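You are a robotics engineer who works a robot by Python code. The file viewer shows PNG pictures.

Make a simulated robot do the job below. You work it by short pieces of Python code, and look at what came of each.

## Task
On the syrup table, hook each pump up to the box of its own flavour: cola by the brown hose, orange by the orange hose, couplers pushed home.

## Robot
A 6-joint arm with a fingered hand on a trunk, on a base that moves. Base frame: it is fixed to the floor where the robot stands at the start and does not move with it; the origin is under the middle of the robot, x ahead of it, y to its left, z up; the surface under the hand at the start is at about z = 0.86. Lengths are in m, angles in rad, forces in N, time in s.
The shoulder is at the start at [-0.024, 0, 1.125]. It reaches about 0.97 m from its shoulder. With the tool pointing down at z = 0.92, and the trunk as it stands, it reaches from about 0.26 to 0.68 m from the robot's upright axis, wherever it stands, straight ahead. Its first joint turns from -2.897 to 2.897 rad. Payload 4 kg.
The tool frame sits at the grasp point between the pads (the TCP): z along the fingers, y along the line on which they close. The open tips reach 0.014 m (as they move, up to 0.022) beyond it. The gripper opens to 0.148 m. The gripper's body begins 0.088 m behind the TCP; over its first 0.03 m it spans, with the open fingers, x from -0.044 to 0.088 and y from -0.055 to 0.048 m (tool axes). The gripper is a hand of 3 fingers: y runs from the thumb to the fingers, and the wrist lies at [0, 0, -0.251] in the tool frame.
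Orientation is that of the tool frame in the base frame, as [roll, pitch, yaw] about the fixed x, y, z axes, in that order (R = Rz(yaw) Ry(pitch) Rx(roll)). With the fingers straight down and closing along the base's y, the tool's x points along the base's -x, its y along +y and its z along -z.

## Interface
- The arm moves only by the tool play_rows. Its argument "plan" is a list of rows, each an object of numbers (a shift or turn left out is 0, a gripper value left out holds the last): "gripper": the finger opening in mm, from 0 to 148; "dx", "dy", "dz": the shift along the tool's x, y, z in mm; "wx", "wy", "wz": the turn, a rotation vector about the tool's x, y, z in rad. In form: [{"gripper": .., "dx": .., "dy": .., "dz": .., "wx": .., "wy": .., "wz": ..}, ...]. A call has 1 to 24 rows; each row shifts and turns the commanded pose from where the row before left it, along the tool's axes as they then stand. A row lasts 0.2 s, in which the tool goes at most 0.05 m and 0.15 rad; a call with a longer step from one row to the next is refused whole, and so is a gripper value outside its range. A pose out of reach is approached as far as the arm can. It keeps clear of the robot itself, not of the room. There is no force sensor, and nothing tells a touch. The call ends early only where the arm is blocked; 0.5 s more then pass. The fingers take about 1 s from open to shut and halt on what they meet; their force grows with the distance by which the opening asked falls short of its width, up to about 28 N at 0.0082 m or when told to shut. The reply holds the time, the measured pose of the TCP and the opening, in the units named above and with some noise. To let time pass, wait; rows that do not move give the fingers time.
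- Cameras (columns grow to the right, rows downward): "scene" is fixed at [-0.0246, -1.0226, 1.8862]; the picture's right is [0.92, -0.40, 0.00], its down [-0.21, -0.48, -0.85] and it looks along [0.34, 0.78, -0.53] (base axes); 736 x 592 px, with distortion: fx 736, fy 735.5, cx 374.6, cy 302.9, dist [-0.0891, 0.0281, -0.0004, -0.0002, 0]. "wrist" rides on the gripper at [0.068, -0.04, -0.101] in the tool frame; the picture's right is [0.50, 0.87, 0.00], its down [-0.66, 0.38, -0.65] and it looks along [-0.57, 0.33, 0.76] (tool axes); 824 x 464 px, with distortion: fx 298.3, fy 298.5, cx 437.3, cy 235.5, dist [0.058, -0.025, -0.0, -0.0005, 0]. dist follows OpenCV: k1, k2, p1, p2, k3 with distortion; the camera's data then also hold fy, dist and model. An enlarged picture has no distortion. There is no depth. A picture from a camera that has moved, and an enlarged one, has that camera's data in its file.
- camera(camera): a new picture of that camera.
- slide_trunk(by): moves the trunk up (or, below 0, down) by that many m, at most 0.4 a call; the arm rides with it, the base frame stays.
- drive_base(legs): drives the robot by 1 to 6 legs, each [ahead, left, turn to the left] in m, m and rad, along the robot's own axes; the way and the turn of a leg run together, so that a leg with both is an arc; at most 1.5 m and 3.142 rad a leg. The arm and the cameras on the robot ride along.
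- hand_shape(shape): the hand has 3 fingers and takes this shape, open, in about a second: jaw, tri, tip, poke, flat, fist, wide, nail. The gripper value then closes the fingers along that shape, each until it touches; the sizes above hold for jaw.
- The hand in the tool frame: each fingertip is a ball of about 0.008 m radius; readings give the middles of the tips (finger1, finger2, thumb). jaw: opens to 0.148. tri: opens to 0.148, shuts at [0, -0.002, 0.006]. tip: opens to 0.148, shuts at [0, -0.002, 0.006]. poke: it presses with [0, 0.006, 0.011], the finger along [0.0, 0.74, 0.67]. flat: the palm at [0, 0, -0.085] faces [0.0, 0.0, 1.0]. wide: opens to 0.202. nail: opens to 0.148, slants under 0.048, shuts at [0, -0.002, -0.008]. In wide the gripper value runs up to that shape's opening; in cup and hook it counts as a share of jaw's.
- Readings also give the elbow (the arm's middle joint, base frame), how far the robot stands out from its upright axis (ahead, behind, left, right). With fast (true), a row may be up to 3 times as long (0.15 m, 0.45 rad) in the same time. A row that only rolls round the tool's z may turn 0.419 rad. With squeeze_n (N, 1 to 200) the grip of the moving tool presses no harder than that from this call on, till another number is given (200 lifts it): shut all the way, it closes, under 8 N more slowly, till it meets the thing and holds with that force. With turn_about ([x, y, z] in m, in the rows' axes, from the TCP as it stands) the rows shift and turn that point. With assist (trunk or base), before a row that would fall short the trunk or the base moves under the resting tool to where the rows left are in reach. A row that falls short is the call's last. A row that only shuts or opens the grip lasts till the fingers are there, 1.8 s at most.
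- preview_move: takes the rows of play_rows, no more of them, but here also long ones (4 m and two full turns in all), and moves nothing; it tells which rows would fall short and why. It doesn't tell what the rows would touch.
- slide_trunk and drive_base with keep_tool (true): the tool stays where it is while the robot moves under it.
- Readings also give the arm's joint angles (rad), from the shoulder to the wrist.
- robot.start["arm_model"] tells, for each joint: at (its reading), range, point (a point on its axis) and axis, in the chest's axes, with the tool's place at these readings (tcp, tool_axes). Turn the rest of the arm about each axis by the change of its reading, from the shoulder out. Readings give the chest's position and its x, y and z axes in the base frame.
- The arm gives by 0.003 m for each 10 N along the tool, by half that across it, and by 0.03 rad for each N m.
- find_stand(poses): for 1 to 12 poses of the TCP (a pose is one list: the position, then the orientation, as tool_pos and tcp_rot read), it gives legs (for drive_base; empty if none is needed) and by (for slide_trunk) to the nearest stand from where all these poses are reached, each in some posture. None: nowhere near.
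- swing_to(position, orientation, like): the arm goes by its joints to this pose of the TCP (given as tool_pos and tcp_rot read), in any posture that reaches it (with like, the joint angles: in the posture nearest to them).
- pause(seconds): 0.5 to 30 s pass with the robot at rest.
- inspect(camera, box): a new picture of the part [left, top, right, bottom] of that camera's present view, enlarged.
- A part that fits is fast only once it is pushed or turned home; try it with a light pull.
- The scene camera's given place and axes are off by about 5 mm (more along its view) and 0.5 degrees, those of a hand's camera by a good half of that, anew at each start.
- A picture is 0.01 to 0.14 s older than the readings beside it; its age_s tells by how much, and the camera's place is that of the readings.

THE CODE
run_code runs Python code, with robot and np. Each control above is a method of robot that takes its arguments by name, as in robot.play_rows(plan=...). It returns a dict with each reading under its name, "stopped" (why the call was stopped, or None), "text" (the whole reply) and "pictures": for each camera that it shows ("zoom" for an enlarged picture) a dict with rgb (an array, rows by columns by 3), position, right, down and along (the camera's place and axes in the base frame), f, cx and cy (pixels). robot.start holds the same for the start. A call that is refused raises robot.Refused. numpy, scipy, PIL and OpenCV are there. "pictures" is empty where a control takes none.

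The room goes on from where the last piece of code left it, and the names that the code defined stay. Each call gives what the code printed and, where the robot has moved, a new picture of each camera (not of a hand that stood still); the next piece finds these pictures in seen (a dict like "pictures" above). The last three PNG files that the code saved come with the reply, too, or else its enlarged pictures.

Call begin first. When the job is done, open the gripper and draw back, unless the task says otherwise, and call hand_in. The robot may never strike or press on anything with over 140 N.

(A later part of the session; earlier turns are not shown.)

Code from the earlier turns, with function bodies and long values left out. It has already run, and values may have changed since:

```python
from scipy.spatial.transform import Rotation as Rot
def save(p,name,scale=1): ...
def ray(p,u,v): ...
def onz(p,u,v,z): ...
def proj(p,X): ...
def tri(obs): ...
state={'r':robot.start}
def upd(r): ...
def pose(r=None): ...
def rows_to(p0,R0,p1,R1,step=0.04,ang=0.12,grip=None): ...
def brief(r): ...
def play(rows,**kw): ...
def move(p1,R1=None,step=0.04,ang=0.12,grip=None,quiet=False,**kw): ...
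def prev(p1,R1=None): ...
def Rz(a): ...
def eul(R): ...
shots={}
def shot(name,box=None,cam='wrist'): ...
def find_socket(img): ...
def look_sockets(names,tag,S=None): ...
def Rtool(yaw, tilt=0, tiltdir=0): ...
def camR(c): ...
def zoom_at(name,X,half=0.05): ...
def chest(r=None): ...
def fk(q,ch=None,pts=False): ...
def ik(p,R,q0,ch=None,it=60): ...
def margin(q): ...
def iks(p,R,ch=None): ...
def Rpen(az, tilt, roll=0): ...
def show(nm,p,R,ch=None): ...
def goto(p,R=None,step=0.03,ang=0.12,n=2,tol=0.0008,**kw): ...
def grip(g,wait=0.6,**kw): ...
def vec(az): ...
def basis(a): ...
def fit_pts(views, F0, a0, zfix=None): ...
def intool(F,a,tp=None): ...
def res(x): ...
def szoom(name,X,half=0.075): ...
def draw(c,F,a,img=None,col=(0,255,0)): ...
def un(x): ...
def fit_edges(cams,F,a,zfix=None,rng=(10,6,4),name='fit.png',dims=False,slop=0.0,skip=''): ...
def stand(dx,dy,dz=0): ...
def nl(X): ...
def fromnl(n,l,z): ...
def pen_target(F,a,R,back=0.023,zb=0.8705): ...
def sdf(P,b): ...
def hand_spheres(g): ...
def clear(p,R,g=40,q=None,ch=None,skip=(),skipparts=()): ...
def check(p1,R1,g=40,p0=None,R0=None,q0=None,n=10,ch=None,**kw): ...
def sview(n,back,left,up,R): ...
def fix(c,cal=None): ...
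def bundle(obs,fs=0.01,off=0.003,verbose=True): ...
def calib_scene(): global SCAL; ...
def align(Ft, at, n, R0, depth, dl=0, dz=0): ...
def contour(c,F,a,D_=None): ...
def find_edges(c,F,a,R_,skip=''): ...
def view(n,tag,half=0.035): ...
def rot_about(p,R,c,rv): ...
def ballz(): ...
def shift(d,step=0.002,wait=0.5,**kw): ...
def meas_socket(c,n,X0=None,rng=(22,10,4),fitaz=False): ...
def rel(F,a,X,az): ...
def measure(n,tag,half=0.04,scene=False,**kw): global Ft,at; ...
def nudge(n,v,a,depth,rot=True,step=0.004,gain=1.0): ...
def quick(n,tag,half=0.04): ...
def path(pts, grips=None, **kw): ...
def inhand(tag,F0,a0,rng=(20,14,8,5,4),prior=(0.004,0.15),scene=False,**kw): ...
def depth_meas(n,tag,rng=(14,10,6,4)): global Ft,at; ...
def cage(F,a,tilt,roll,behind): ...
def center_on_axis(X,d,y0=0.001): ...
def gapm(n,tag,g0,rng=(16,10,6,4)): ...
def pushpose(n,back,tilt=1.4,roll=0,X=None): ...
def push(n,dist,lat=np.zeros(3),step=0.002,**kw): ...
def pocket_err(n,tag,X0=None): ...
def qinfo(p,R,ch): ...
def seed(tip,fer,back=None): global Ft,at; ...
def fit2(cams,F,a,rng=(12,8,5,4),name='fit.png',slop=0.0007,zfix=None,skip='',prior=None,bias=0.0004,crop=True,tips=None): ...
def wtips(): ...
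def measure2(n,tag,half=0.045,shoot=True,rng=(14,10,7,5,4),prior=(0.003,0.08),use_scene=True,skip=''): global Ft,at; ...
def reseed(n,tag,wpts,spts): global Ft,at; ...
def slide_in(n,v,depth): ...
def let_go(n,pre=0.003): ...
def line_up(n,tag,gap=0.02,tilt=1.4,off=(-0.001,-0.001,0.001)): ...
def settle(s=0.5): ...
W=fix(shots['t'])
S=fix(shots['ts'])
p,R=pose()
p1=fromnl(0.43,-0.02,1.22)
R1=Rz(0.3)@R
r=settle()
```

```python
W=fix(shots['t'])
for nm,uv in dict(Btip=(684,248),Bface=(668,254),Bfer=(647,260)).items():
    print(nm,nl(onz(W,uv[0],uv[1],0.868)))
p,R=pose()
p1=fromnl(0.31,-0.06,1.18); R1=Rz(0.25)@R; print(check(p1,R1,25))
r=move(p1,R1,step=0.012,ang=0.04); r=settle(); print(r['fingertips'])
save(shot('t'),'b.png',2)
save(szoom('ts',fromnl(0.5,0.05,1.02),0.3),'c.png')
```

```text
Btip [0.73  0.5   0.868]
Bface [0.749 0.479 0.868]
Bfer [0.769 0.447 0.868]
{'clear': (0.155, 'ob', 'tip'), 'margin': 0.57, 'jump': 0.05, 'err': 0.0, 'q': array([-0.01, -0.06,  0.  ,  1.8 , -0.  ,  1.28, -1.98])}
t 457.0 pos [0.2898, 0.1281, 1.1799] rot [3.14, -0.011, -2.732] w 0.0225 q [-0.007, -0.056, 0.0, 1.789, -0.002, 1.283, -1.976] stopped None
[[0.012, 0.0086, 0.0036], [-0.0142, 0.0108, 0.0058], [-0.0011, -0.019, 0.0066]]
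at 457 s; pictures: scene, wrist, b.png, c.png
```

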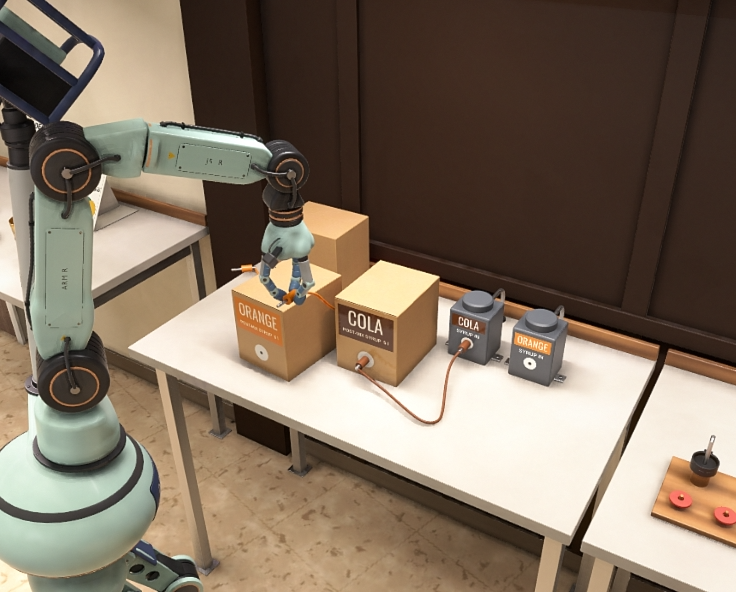

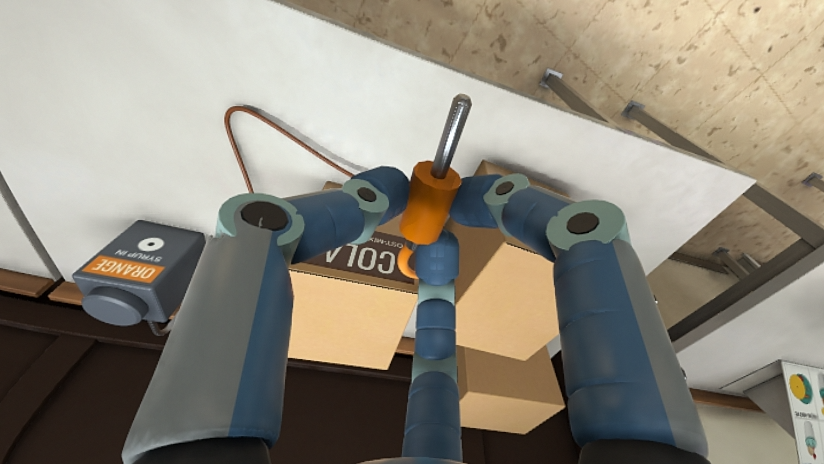

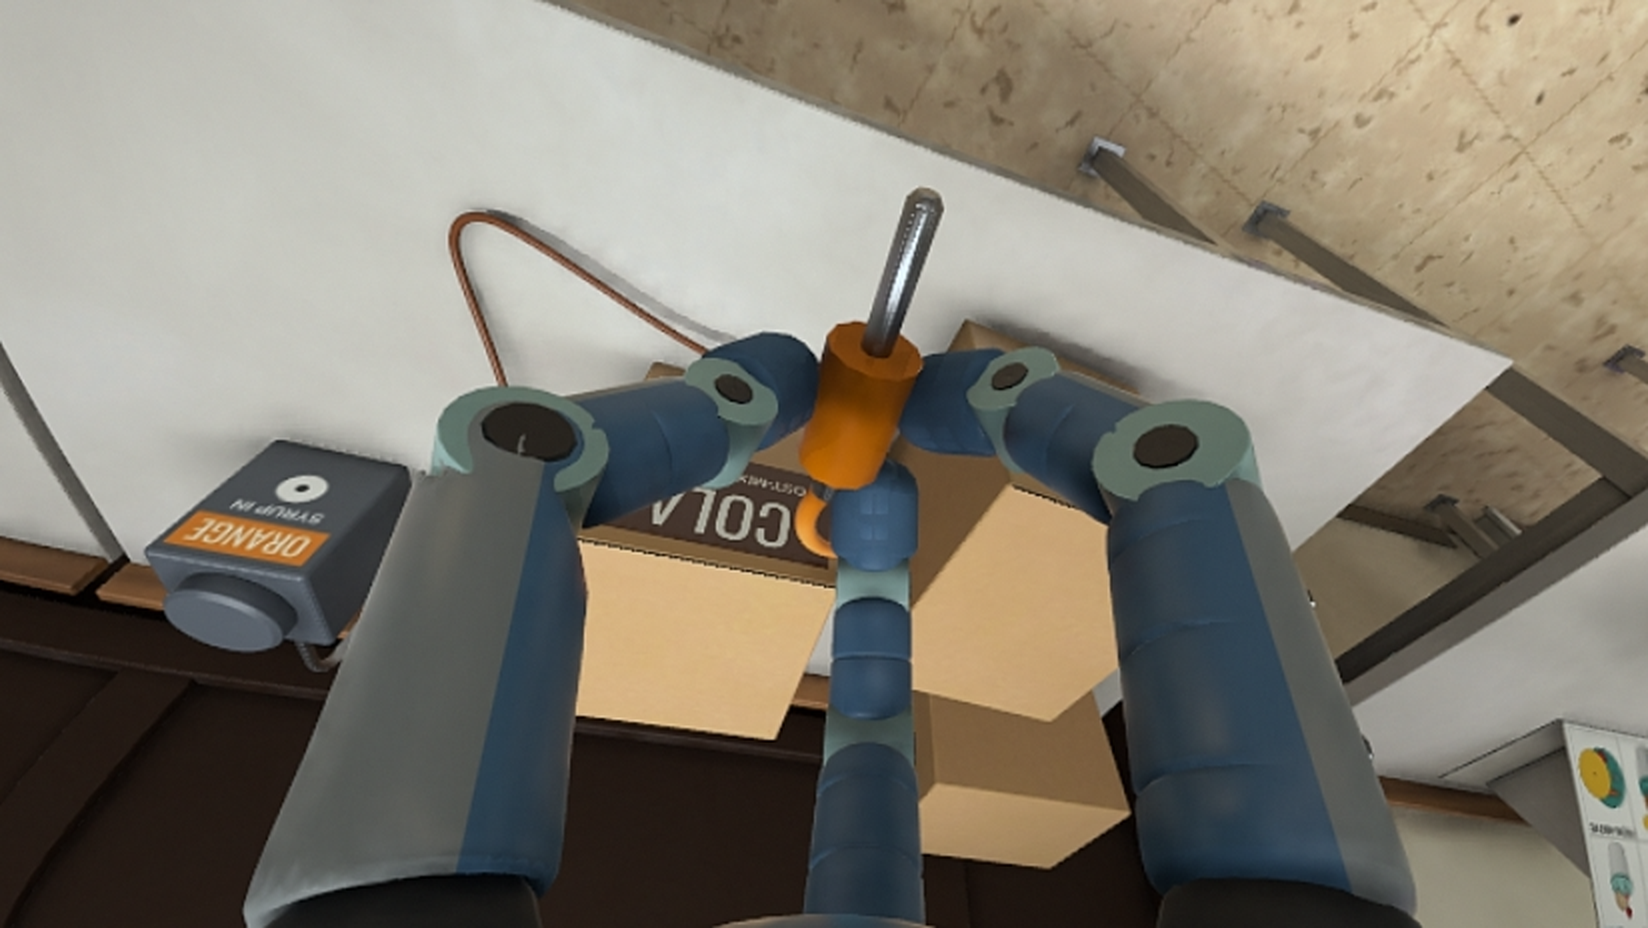

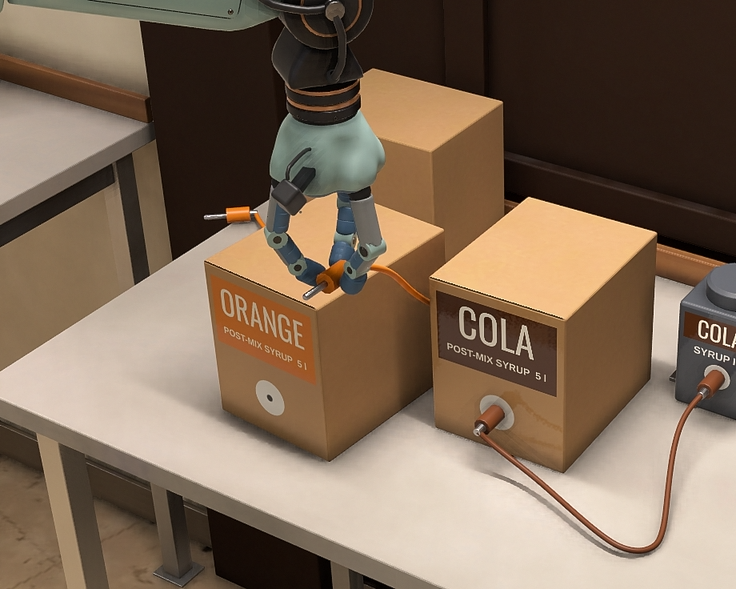

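```python
def RS(phi,tilt,td=0.61): return Rtool(phi+0.61-np.pi,tilt,td)
p,R=pose(); print(np.round(Rot.from_matrix(R.T@RS(2.94,0)).as_rotvec(),3))
WP=[(fromnl(0.42,-0.02,1.30),RS(2.3,0.35)),(fromnl(0.48,0.02,1.45),RS(1.6,0.85)),(fromnl(0.48,0.10,1.60),RS(0.8,1.3)),(fromnl(0.44,0.2,1.74),RS(0.0,1.6)),(fromnl(0.38,0.32,1.84),RS(0,1.8))]
q=state['r']['joint angles']; p0,R0=p,R
for p1,R1 in WP:
    c=check(p1,R1,25,p0,R0,q); print(c); q=c['q']; p0,R0=p1,R1
rows=[];p0,R0=p,R
for p1,R1 in WP:
    rows+=rows_to(p0,R0,p1,R1,0.06,0.3); p0,R0=p1,R1
print(len(rows)); print(robot.preview_move(plan=rows)['text'])
S=fix(shots['ts']); print([nl(onz(S,204,217,z)) for z in (0.868,0.9,0.93)])
```

```text
[ 0.002 -0.011  0.001]
{'clear': (0.172, 'ob', 'tip'), 'margin': 0.7, 'jump': 0.09, 'err': 0.0, 'q': array([-0.14, -0.07,  0.  ,  1.51,  0.15,  1.26, -1.23])}
{'clear': (0.249, 'ob', 'tip'), 'margin': 0.75, 'jump': 0.09, 'err': 0.0, 'q': array([-0.2 , -0.17,  0.  ,  1.39,  0.34,  1.02, -0.51])}
{'clear': (0.38, 'ob', 'dist'), 'margin': 1.0, 'jump': 0.16, 'err': 0.0, 'q': array([-0.47, -0.31,  0.  ,  1.37,  0.2 ,  0.68,  0.52])}
{'clear': (0.414, 'ob', 'upper'), 'margin': 0.95, 'jump': 0.18, 'err': 0.0, 'q': array([-1.09, -0.3 ,  0.  ,  1.16, -0.76,  0.71,  2.05])}
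{'clear': (0.395, 'ob', 'upper'), 'margin': 0.71, 'jump': 0.11, 'err': 0.0, 'q': array([-1.77, -0.07,  0.  ,  0.8 , -1.48,  1.03,  2.28])}
16
would fall short: row 14, 15, 16 (row 14: the arm would meet the robot's body; short by 0.027 m and 0.035 rad; no clear posture reaches the last pose from here; it does with the base 0.0 m ahead and 0.1 to the left; with assist the robot looks for a place from which the rows are in reach)
fingertips at the last pose, as now bent (base frame): [[0.129, 0.473, 1.852], [0.136, 0.475, 1.827], [0.117, 0.498, 1.841]]
[array([0.736, 0.506, 0.868]), array([0.694, 0.464, 0.9  ]), array([0.654, 0.425, 0.93 ])]
at 457 s; pictures: scene, wrist
```

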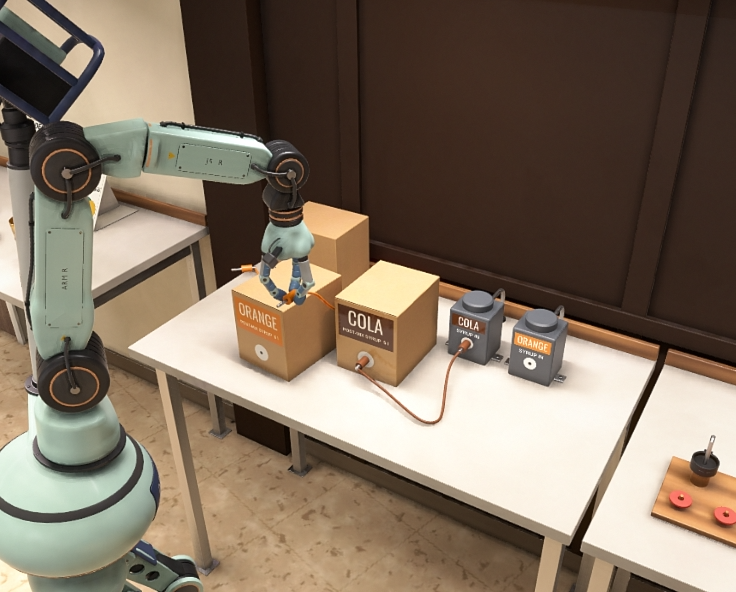

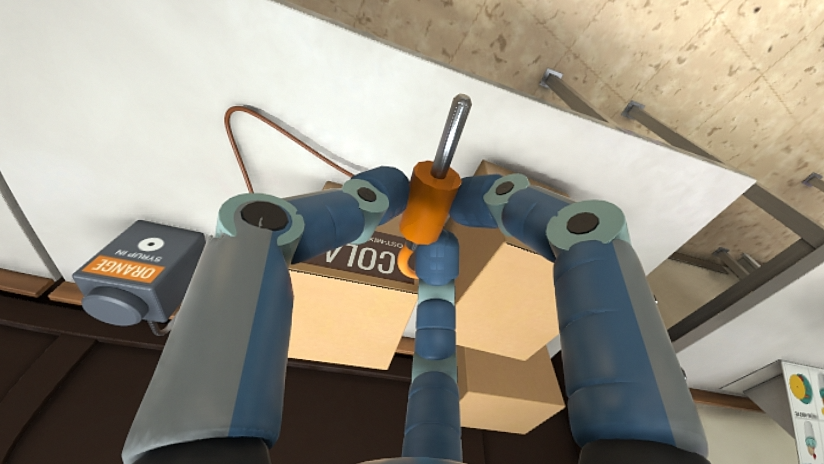

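```python
r=move(*WP[0],step=0.012,ang=0.05); r=settle(); print(r['fingertips'])
save(shot('t'),'a.png')
r=move(*WP[1],step=0.012,ang=0.05); r=settle(); print(r['fingertips'])
save(shot('t'),'b.png',2)
save(szoom('ts',fromnl(0.55,0.15,1.17),0.4),'c.png',1.5)
```

```text
t 460.9 pos [0.3547, 0.2243, 1.3007] rot [2.87, 0.235, 2.881] w 0.0223 q [-0.141, -0.082, 0.0, 1.522, 0.15, 1.255, -1.232] stopped None
[[0.011, 0.0082, 0.0032], [-0.0129, 0.0099, 0.0045], [-0.0011, -0.019, 0.0066]]
t 465.6 pos [0.3826, 0.2935, 1.4495] rot [2.295, 0.029, 2.197] w 0.0213 q [-0.218, -0.176, 0.0, 1.393, 0.318, 1.016, -0.494] stopped None
[[0.009, 0.0067, 0.0022], [-0.0087, 0.0086, 0.003], [0.0002, -0.0157, 0.0055]]
at 466 s; pictures: scene, wrist, a.png, b.png, c.png
```

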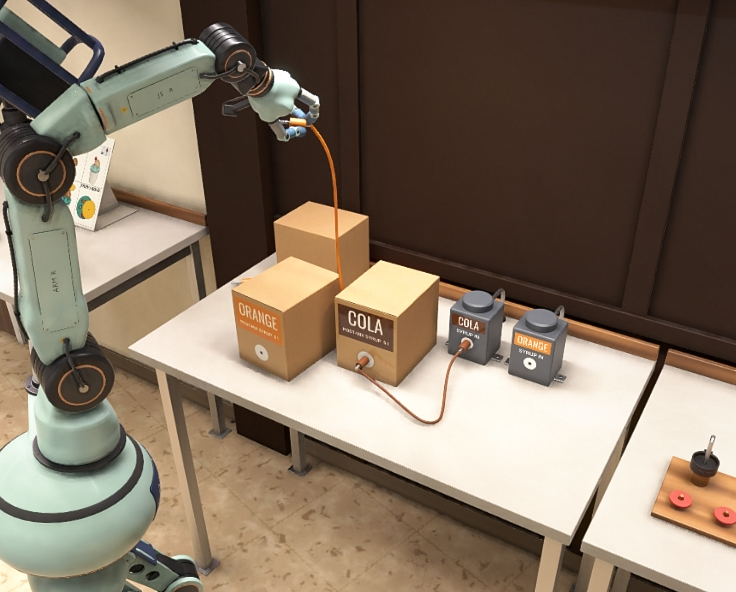

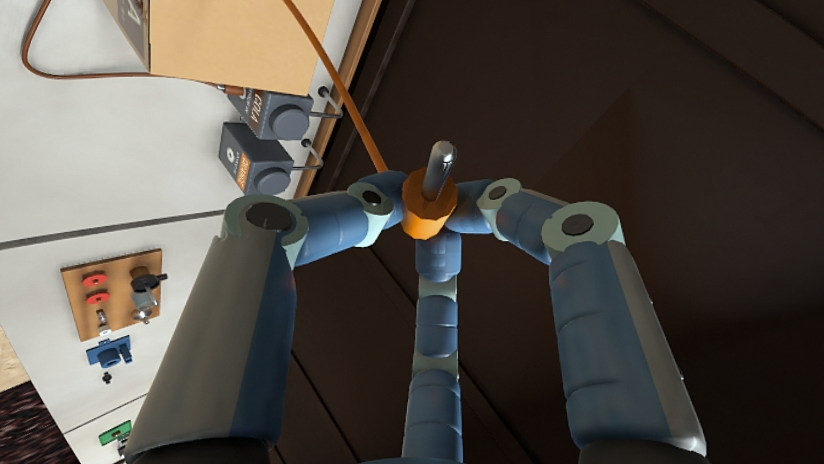

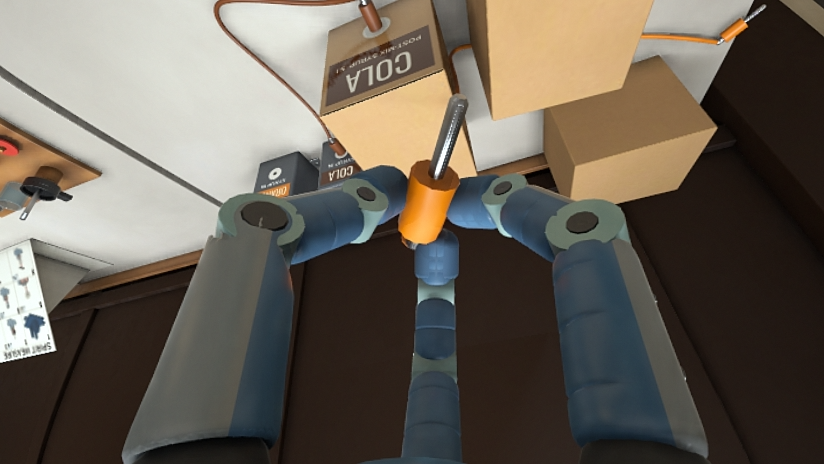

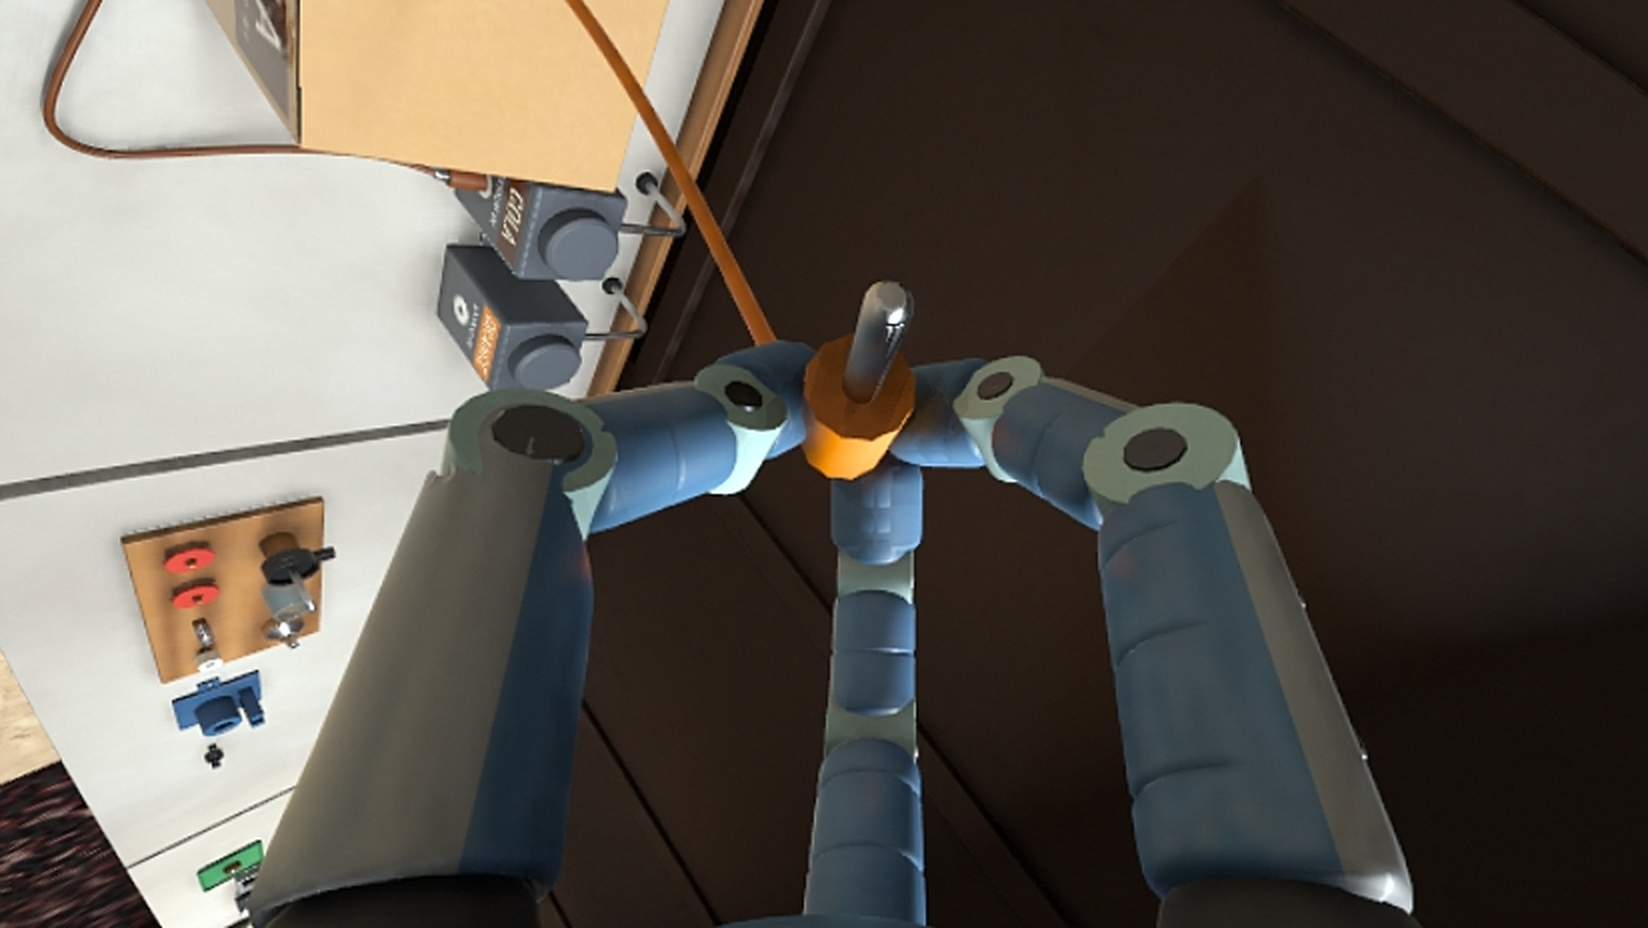

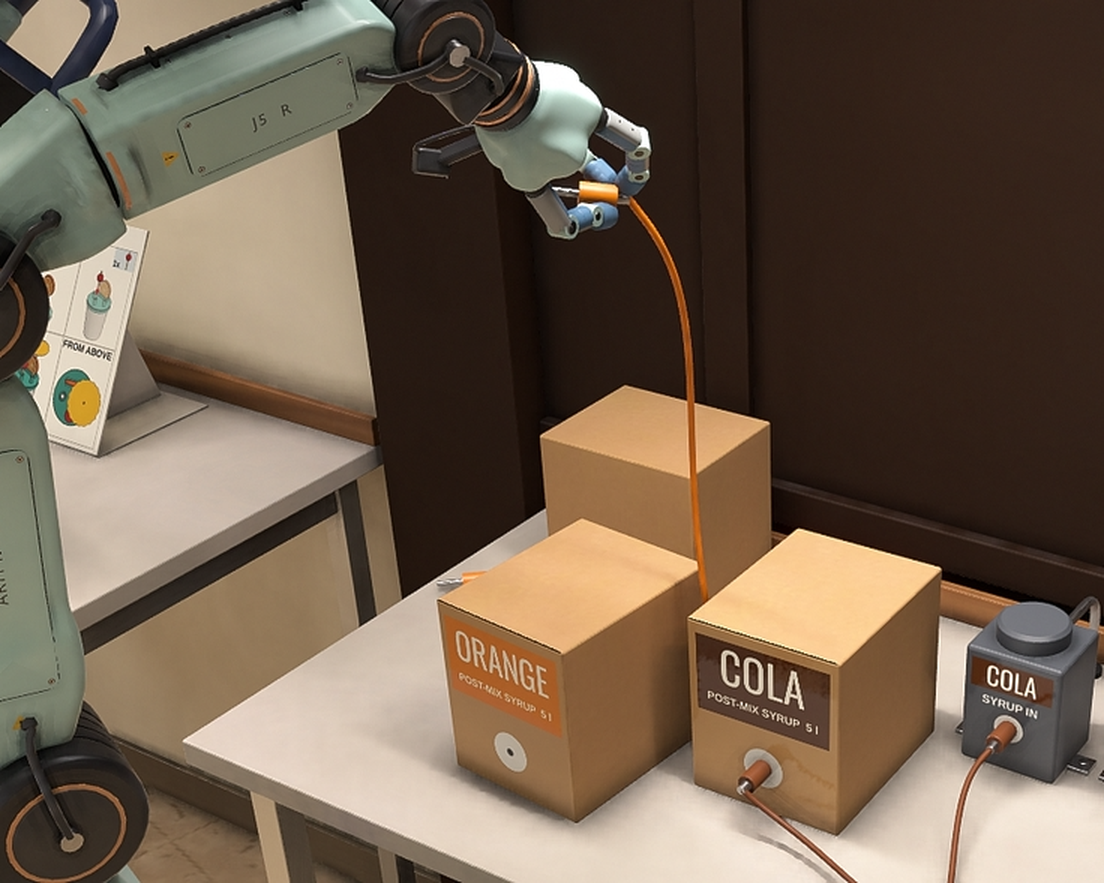

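```python
p,R=pose()
save(zoom_at('ih',p,0.04),'a.png',1.5)
save(szoom('ihs',p,0.06),'b.png',1.5)
r=settle(); print(r['fingertips'],r['gripper_width'])
```

```text
[[0.009, 0.0067, 0.0022], [-0.0087, 0.0086, 0.003], [0.0002, -0.0157, 0.0055]] 0.0213
at 467 s; pictures: scene, wrist, a.png, b.png
```

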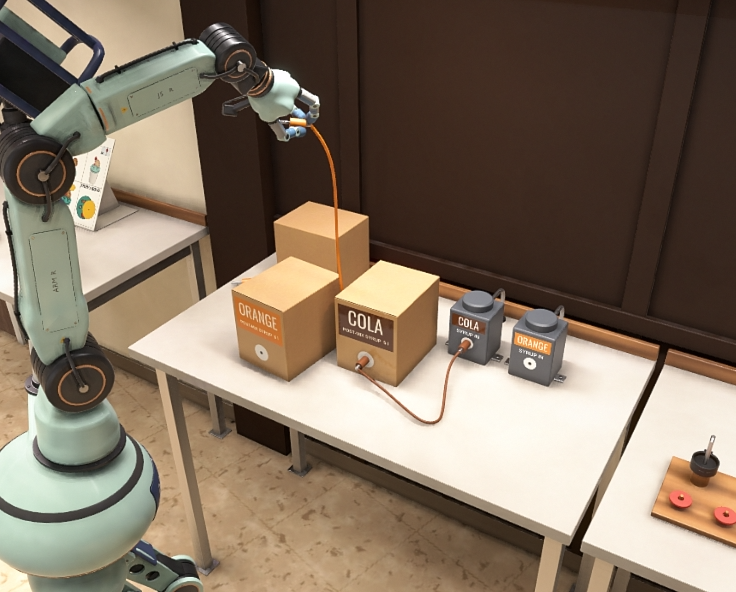

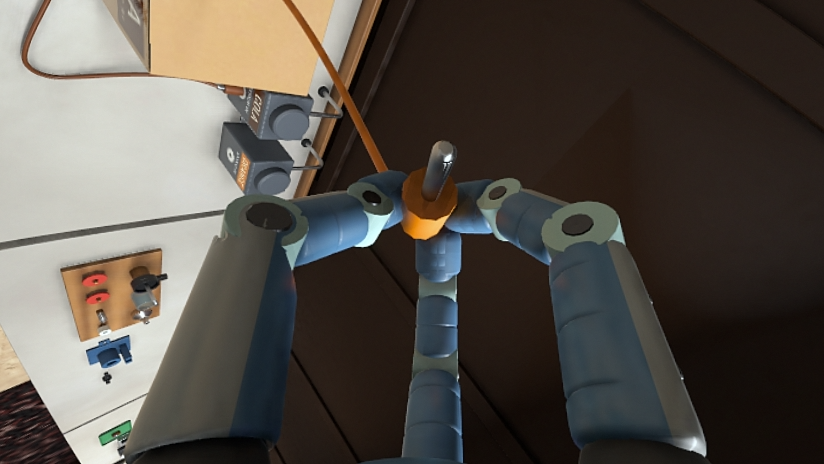

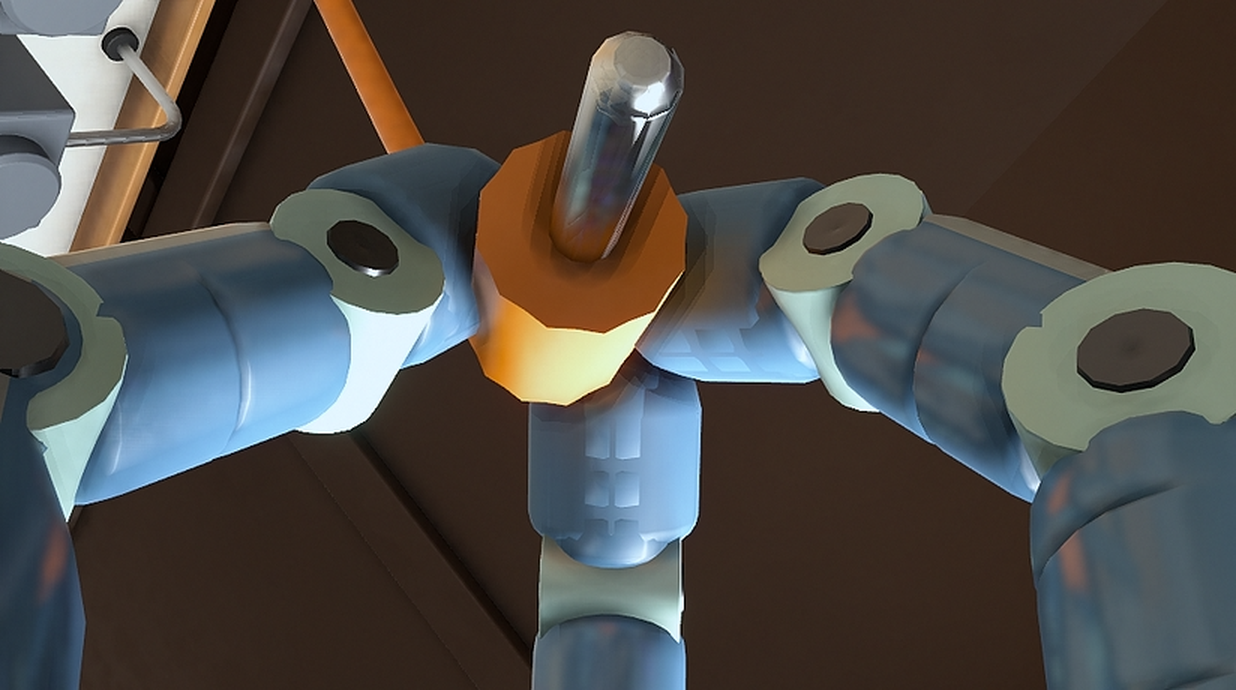

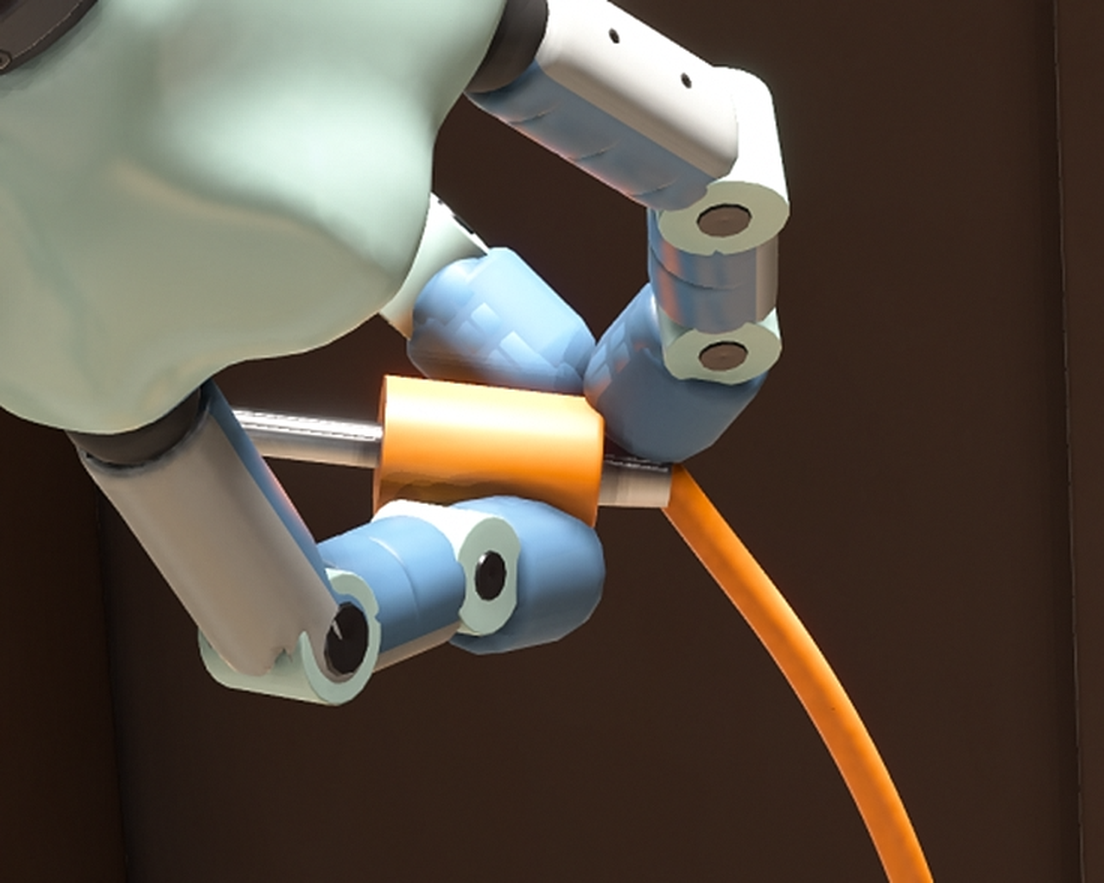

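```python
p1,R1=fromnl(0.50,0.05,1.54),RS(0.3,1.1); print(check(p1,R1,25))
r=move(p1,R1,step=0.008,ang=0.06); r=settle(); print(r['fingertips'])
save(shot('t'),'b.png',2)
save(szoom('ts',fromnl(0.55,0.15,1.2),0.42),'c.png',1.5)
```

```text
{'clear': (0.374, 'ob', 'dist'), 'margin': 0.99, 'jump': 0.16, 'err': 0.0, 'q': array([-0.29, -0.2 ,  0.  ,  1.3 ,  0.35,  0.88,  0.85])}
t 471.8 pos [0.3806, 0.3272, 1.5401] rot [2.625, -1.02, 1.2] w 0.0213 q [-0.29, -0.201, 0.0, 1.299, 0.36, 0.883, 0.852] stopped None
[[0.009, 0.0067, 0.0022], [-0.0094, 0.0079, 0.0013], [0.0002, -0.0157, 0.0055]]
at 472 s; pictures: scene, wrist, b.png, c.png
```

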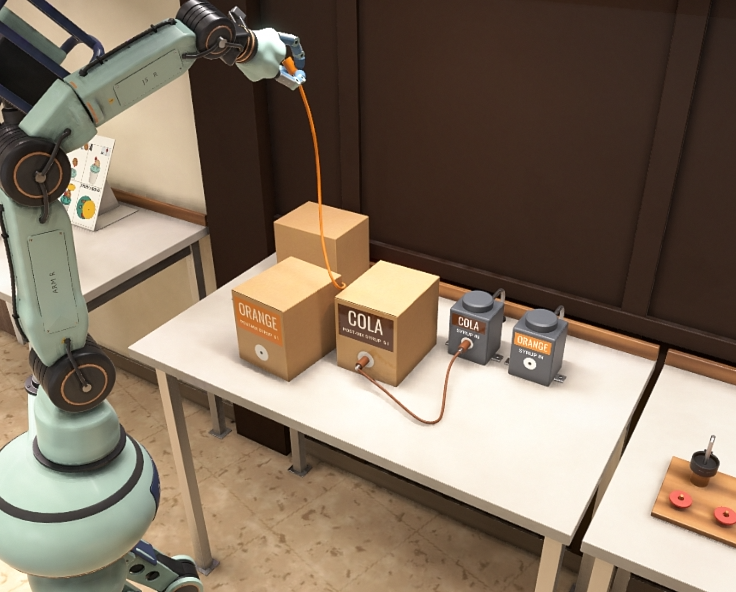

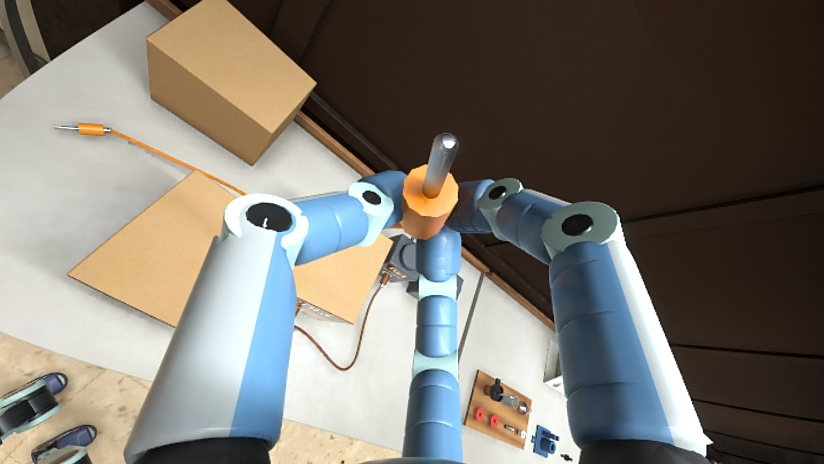

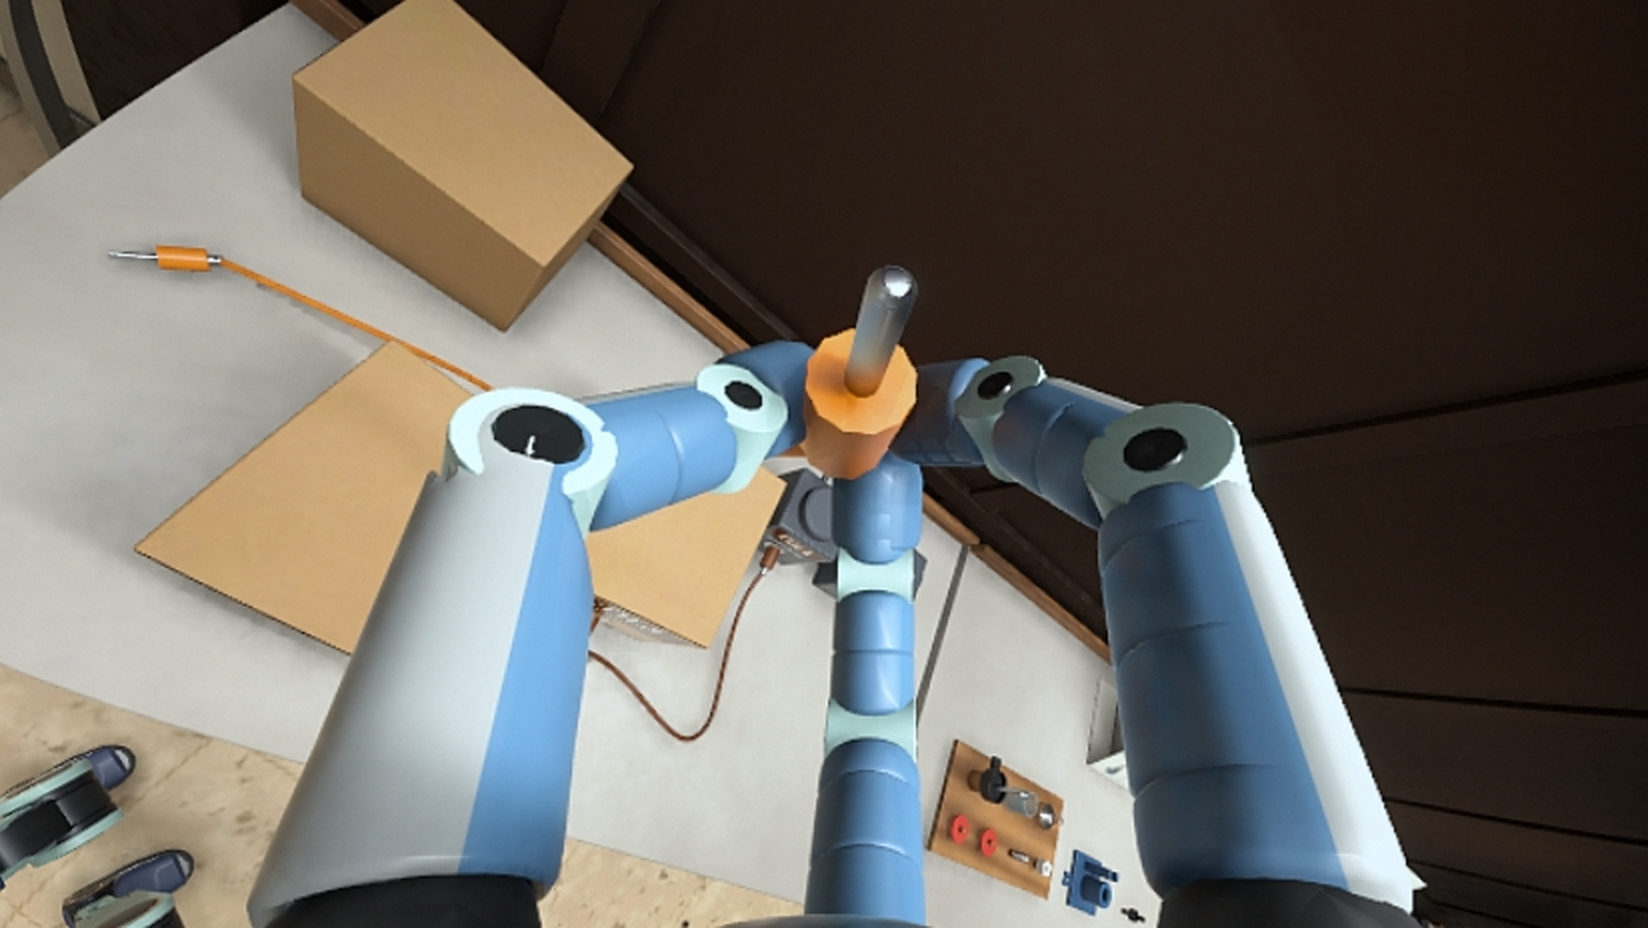

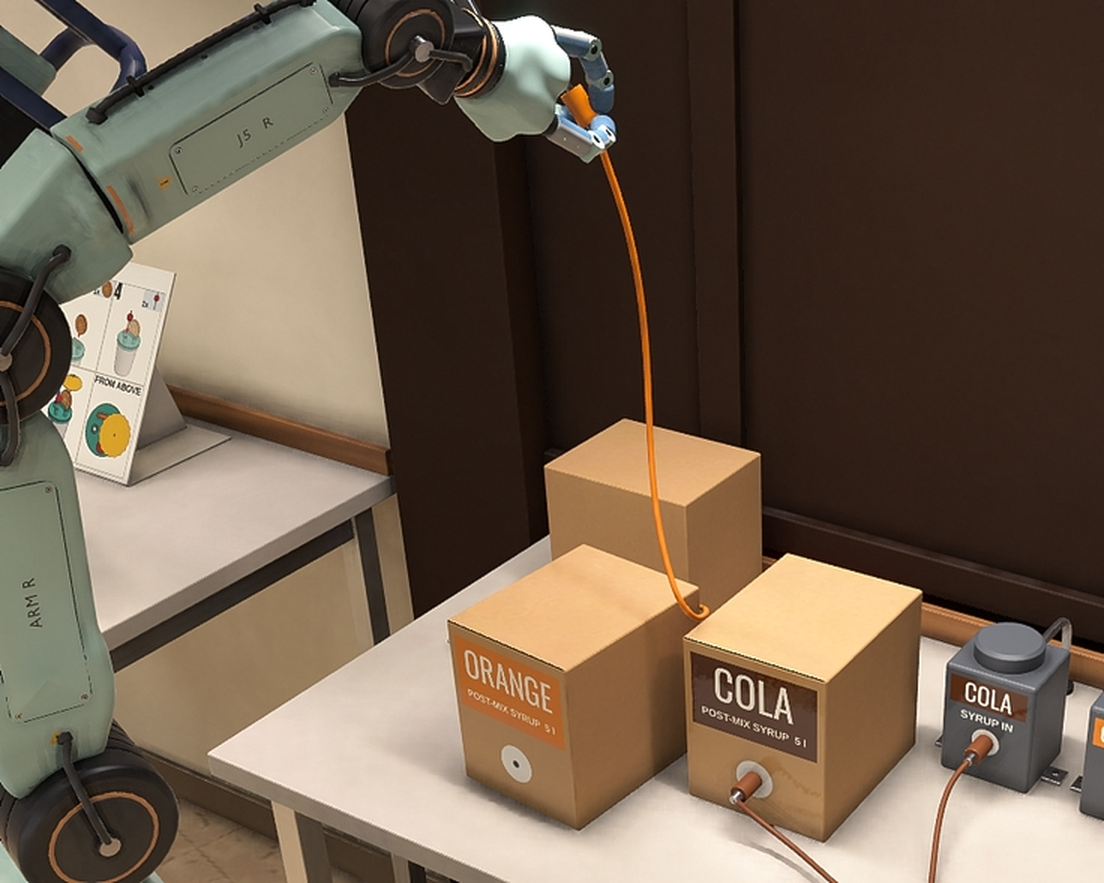

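```python
W=fix(shots['t'])
for nm,uv in dict(Btip=(55,127),Bface=(79,129),Bfer=(110,130)).items():
    print(nm,nl(onz(W,uv[0],uv[1],0.869)))
p1,R1=fromnl(0.51,0.08,1.66),RS(0.0,1.3); print(check(p1,R1,25))
r=move(p1,R1,step=0.008,ang=0.05); r=settle(); print(r['fingertips'])
save(shot('t'),'b.png',2)
save(szoom('ts',fromnl(0.55,0.15,1.2),0.42),'c.png',1.5)
```

```text
Btip [0.61  0.389 0.869]
Bface [0.627 0.368 0.869]
Bfer [0.654 0.341 0.869]
{'clear': (0.398, 'ob', 'upper'), 'margin': 0.92, 'jump': 0.05, 'err': 0.0, 'q': array([-0.42, -0.11,  0.  ,  0.95,  0.22,  0.9 ,  1.32])}
t 476.1 pos [0.3721, 0.3568, 1.6596] rot [3.137, -1.302, 0.617] w 0.0211 q [-0.414, -0.113, 0.0, 0.956, 0.232, 0.904, 1.318] stopped None
[[0.009, 0.0067, 0.0022], [-0.0077, 0.0085, 0.0031], [0.0002, -0.0157, 0.0055]]
at 477 s; pictures: scene, wrist, b.png, c.png
```

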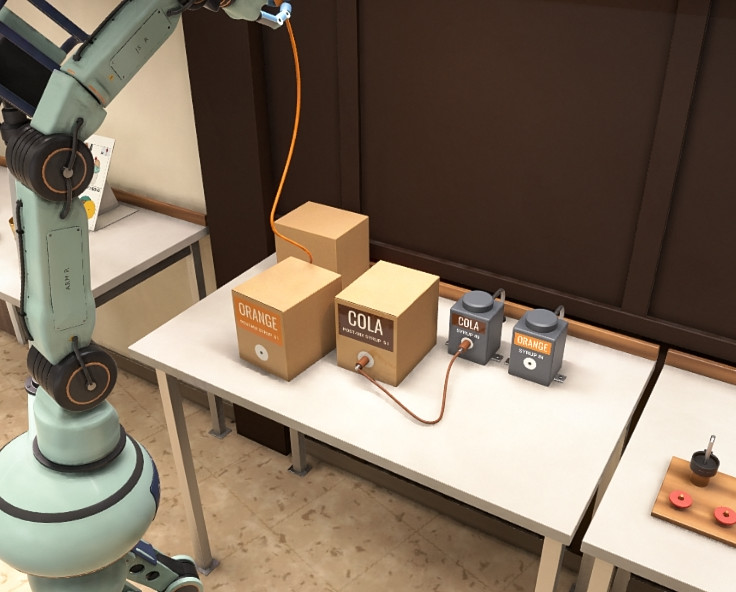

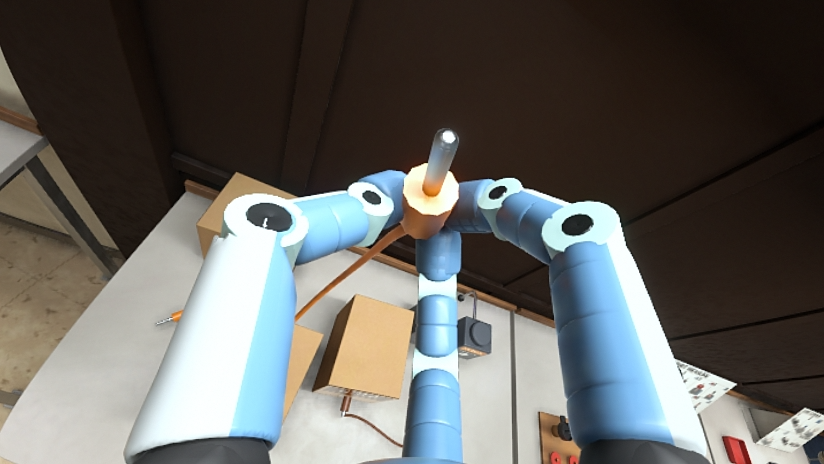

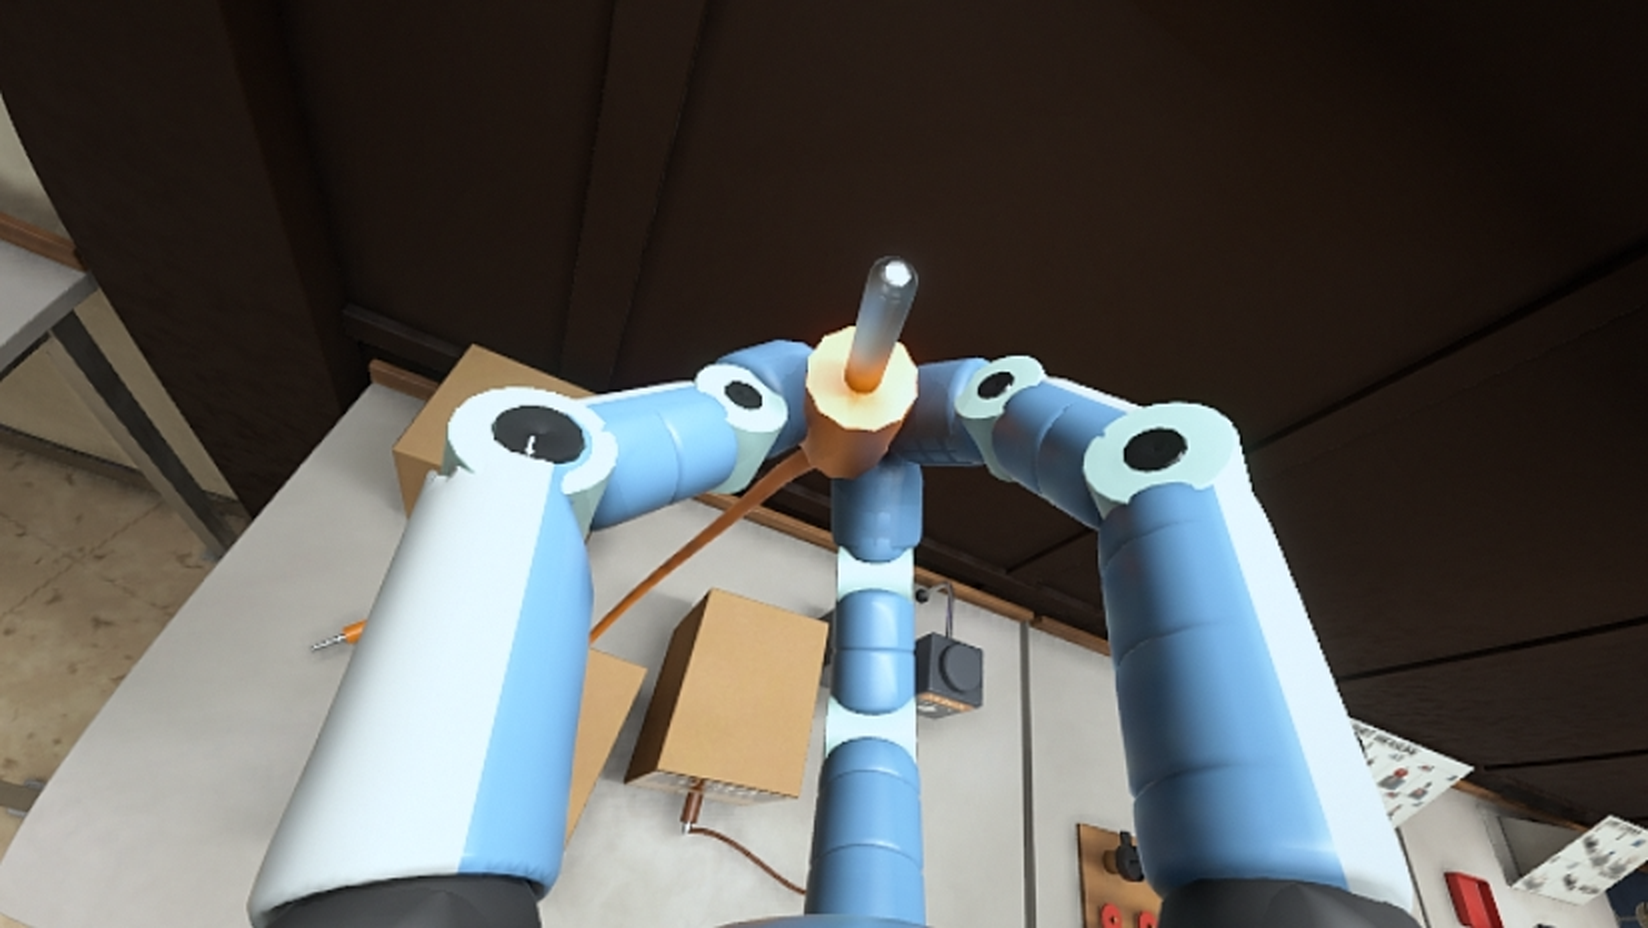

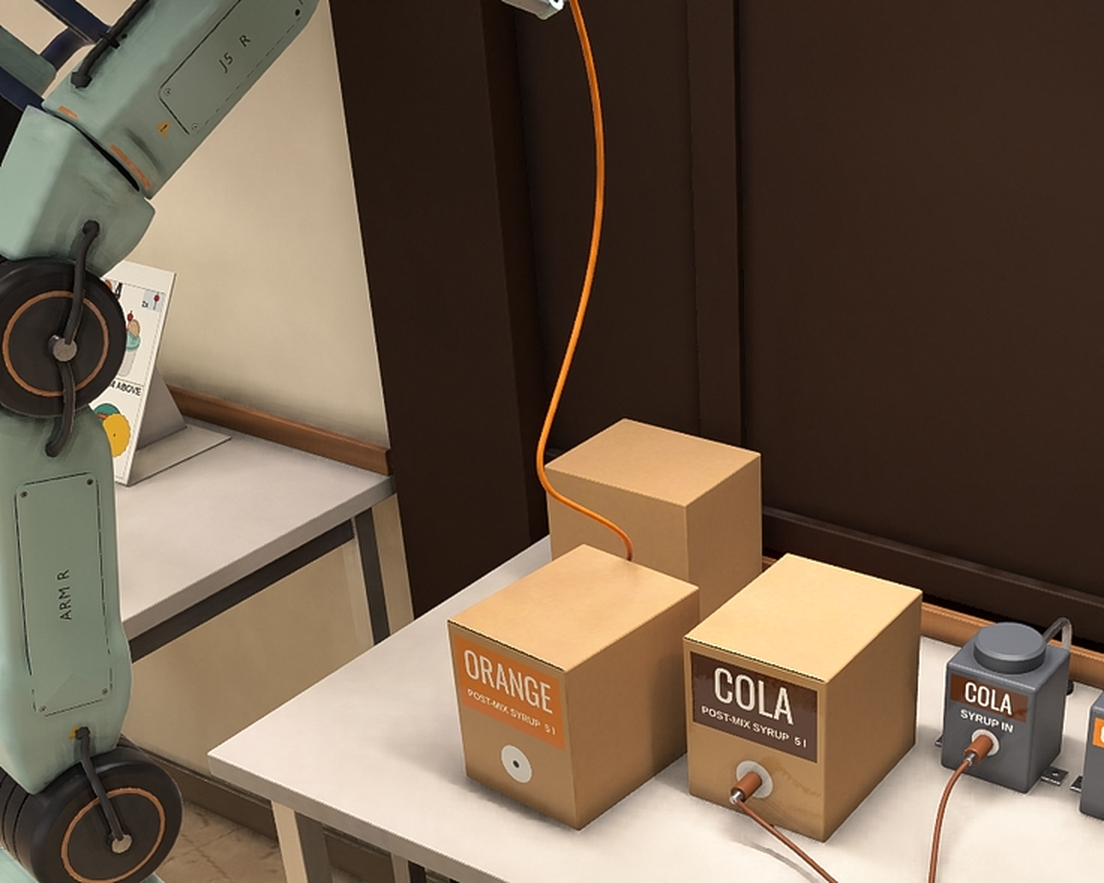

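```python
p1,R1=fromnl(0.52,0.13,1.715),RS(0.0,1.4); print(check(p1,R1,25))
r=move(p1,R1,step=0.008,ang=0.05); r=settle(); print(r['fingertips'])
save(szoom('ts',fromnl(0.55,0.15,1.2),0.42),'a.png')
r=upd(robot.drive_base(legs=[[-0.089,0.127,0]])); r=settle(); brief(r); print(r['robot x, y, heading'],r['fingertips'],nl(pose()[0]))
save(shot('t'),'b.png',2)
save(szoom('ts',fromnl(0.55,0.2,1.2),0.42),'c.png',1.5)
```

```text
{'clear': (0.388, 'ob', 'upper'), 'margin': 0.7, 'jump': 0.03, 'err': 0.0, 'q': array([-0.65, -0.02,  0.  ,  0.74, -0.05,  0.92,  1.53])}
t 479.8 pos [0.3517, 0.4043, 1.7162] rot [-3.128, -1.396, 0.595] w 0.0186 q [-0.653, -0.016, 0.0, 0.716, -0.061, 0.935, 1.536] stopped None
[[0.0101, 0.0085, 0.0028], [-0.0077, 0.0085, 0.0031], [-0.0007, -0.0163, 0.0065]]
t 483.4 pos [0.2651, 0.5348, 1.716] rot [-3.127, -1.396, 0.594] w 0.0185 q [-0.651, -0.014, 0.0, 0.716, -0.059, 0.935, 1.534] stopped None
[-0.182, 0.2548, -0.003] [[0.009, 0.0078, 0.0031], [-0.0077, 0.0085, 0.0031], [-0.0007, -0.0163, 0.0065]] [0.524 0.286 1.716]
at 484 s; pictures: scene, wrist, a.png, b.png, c.png
```

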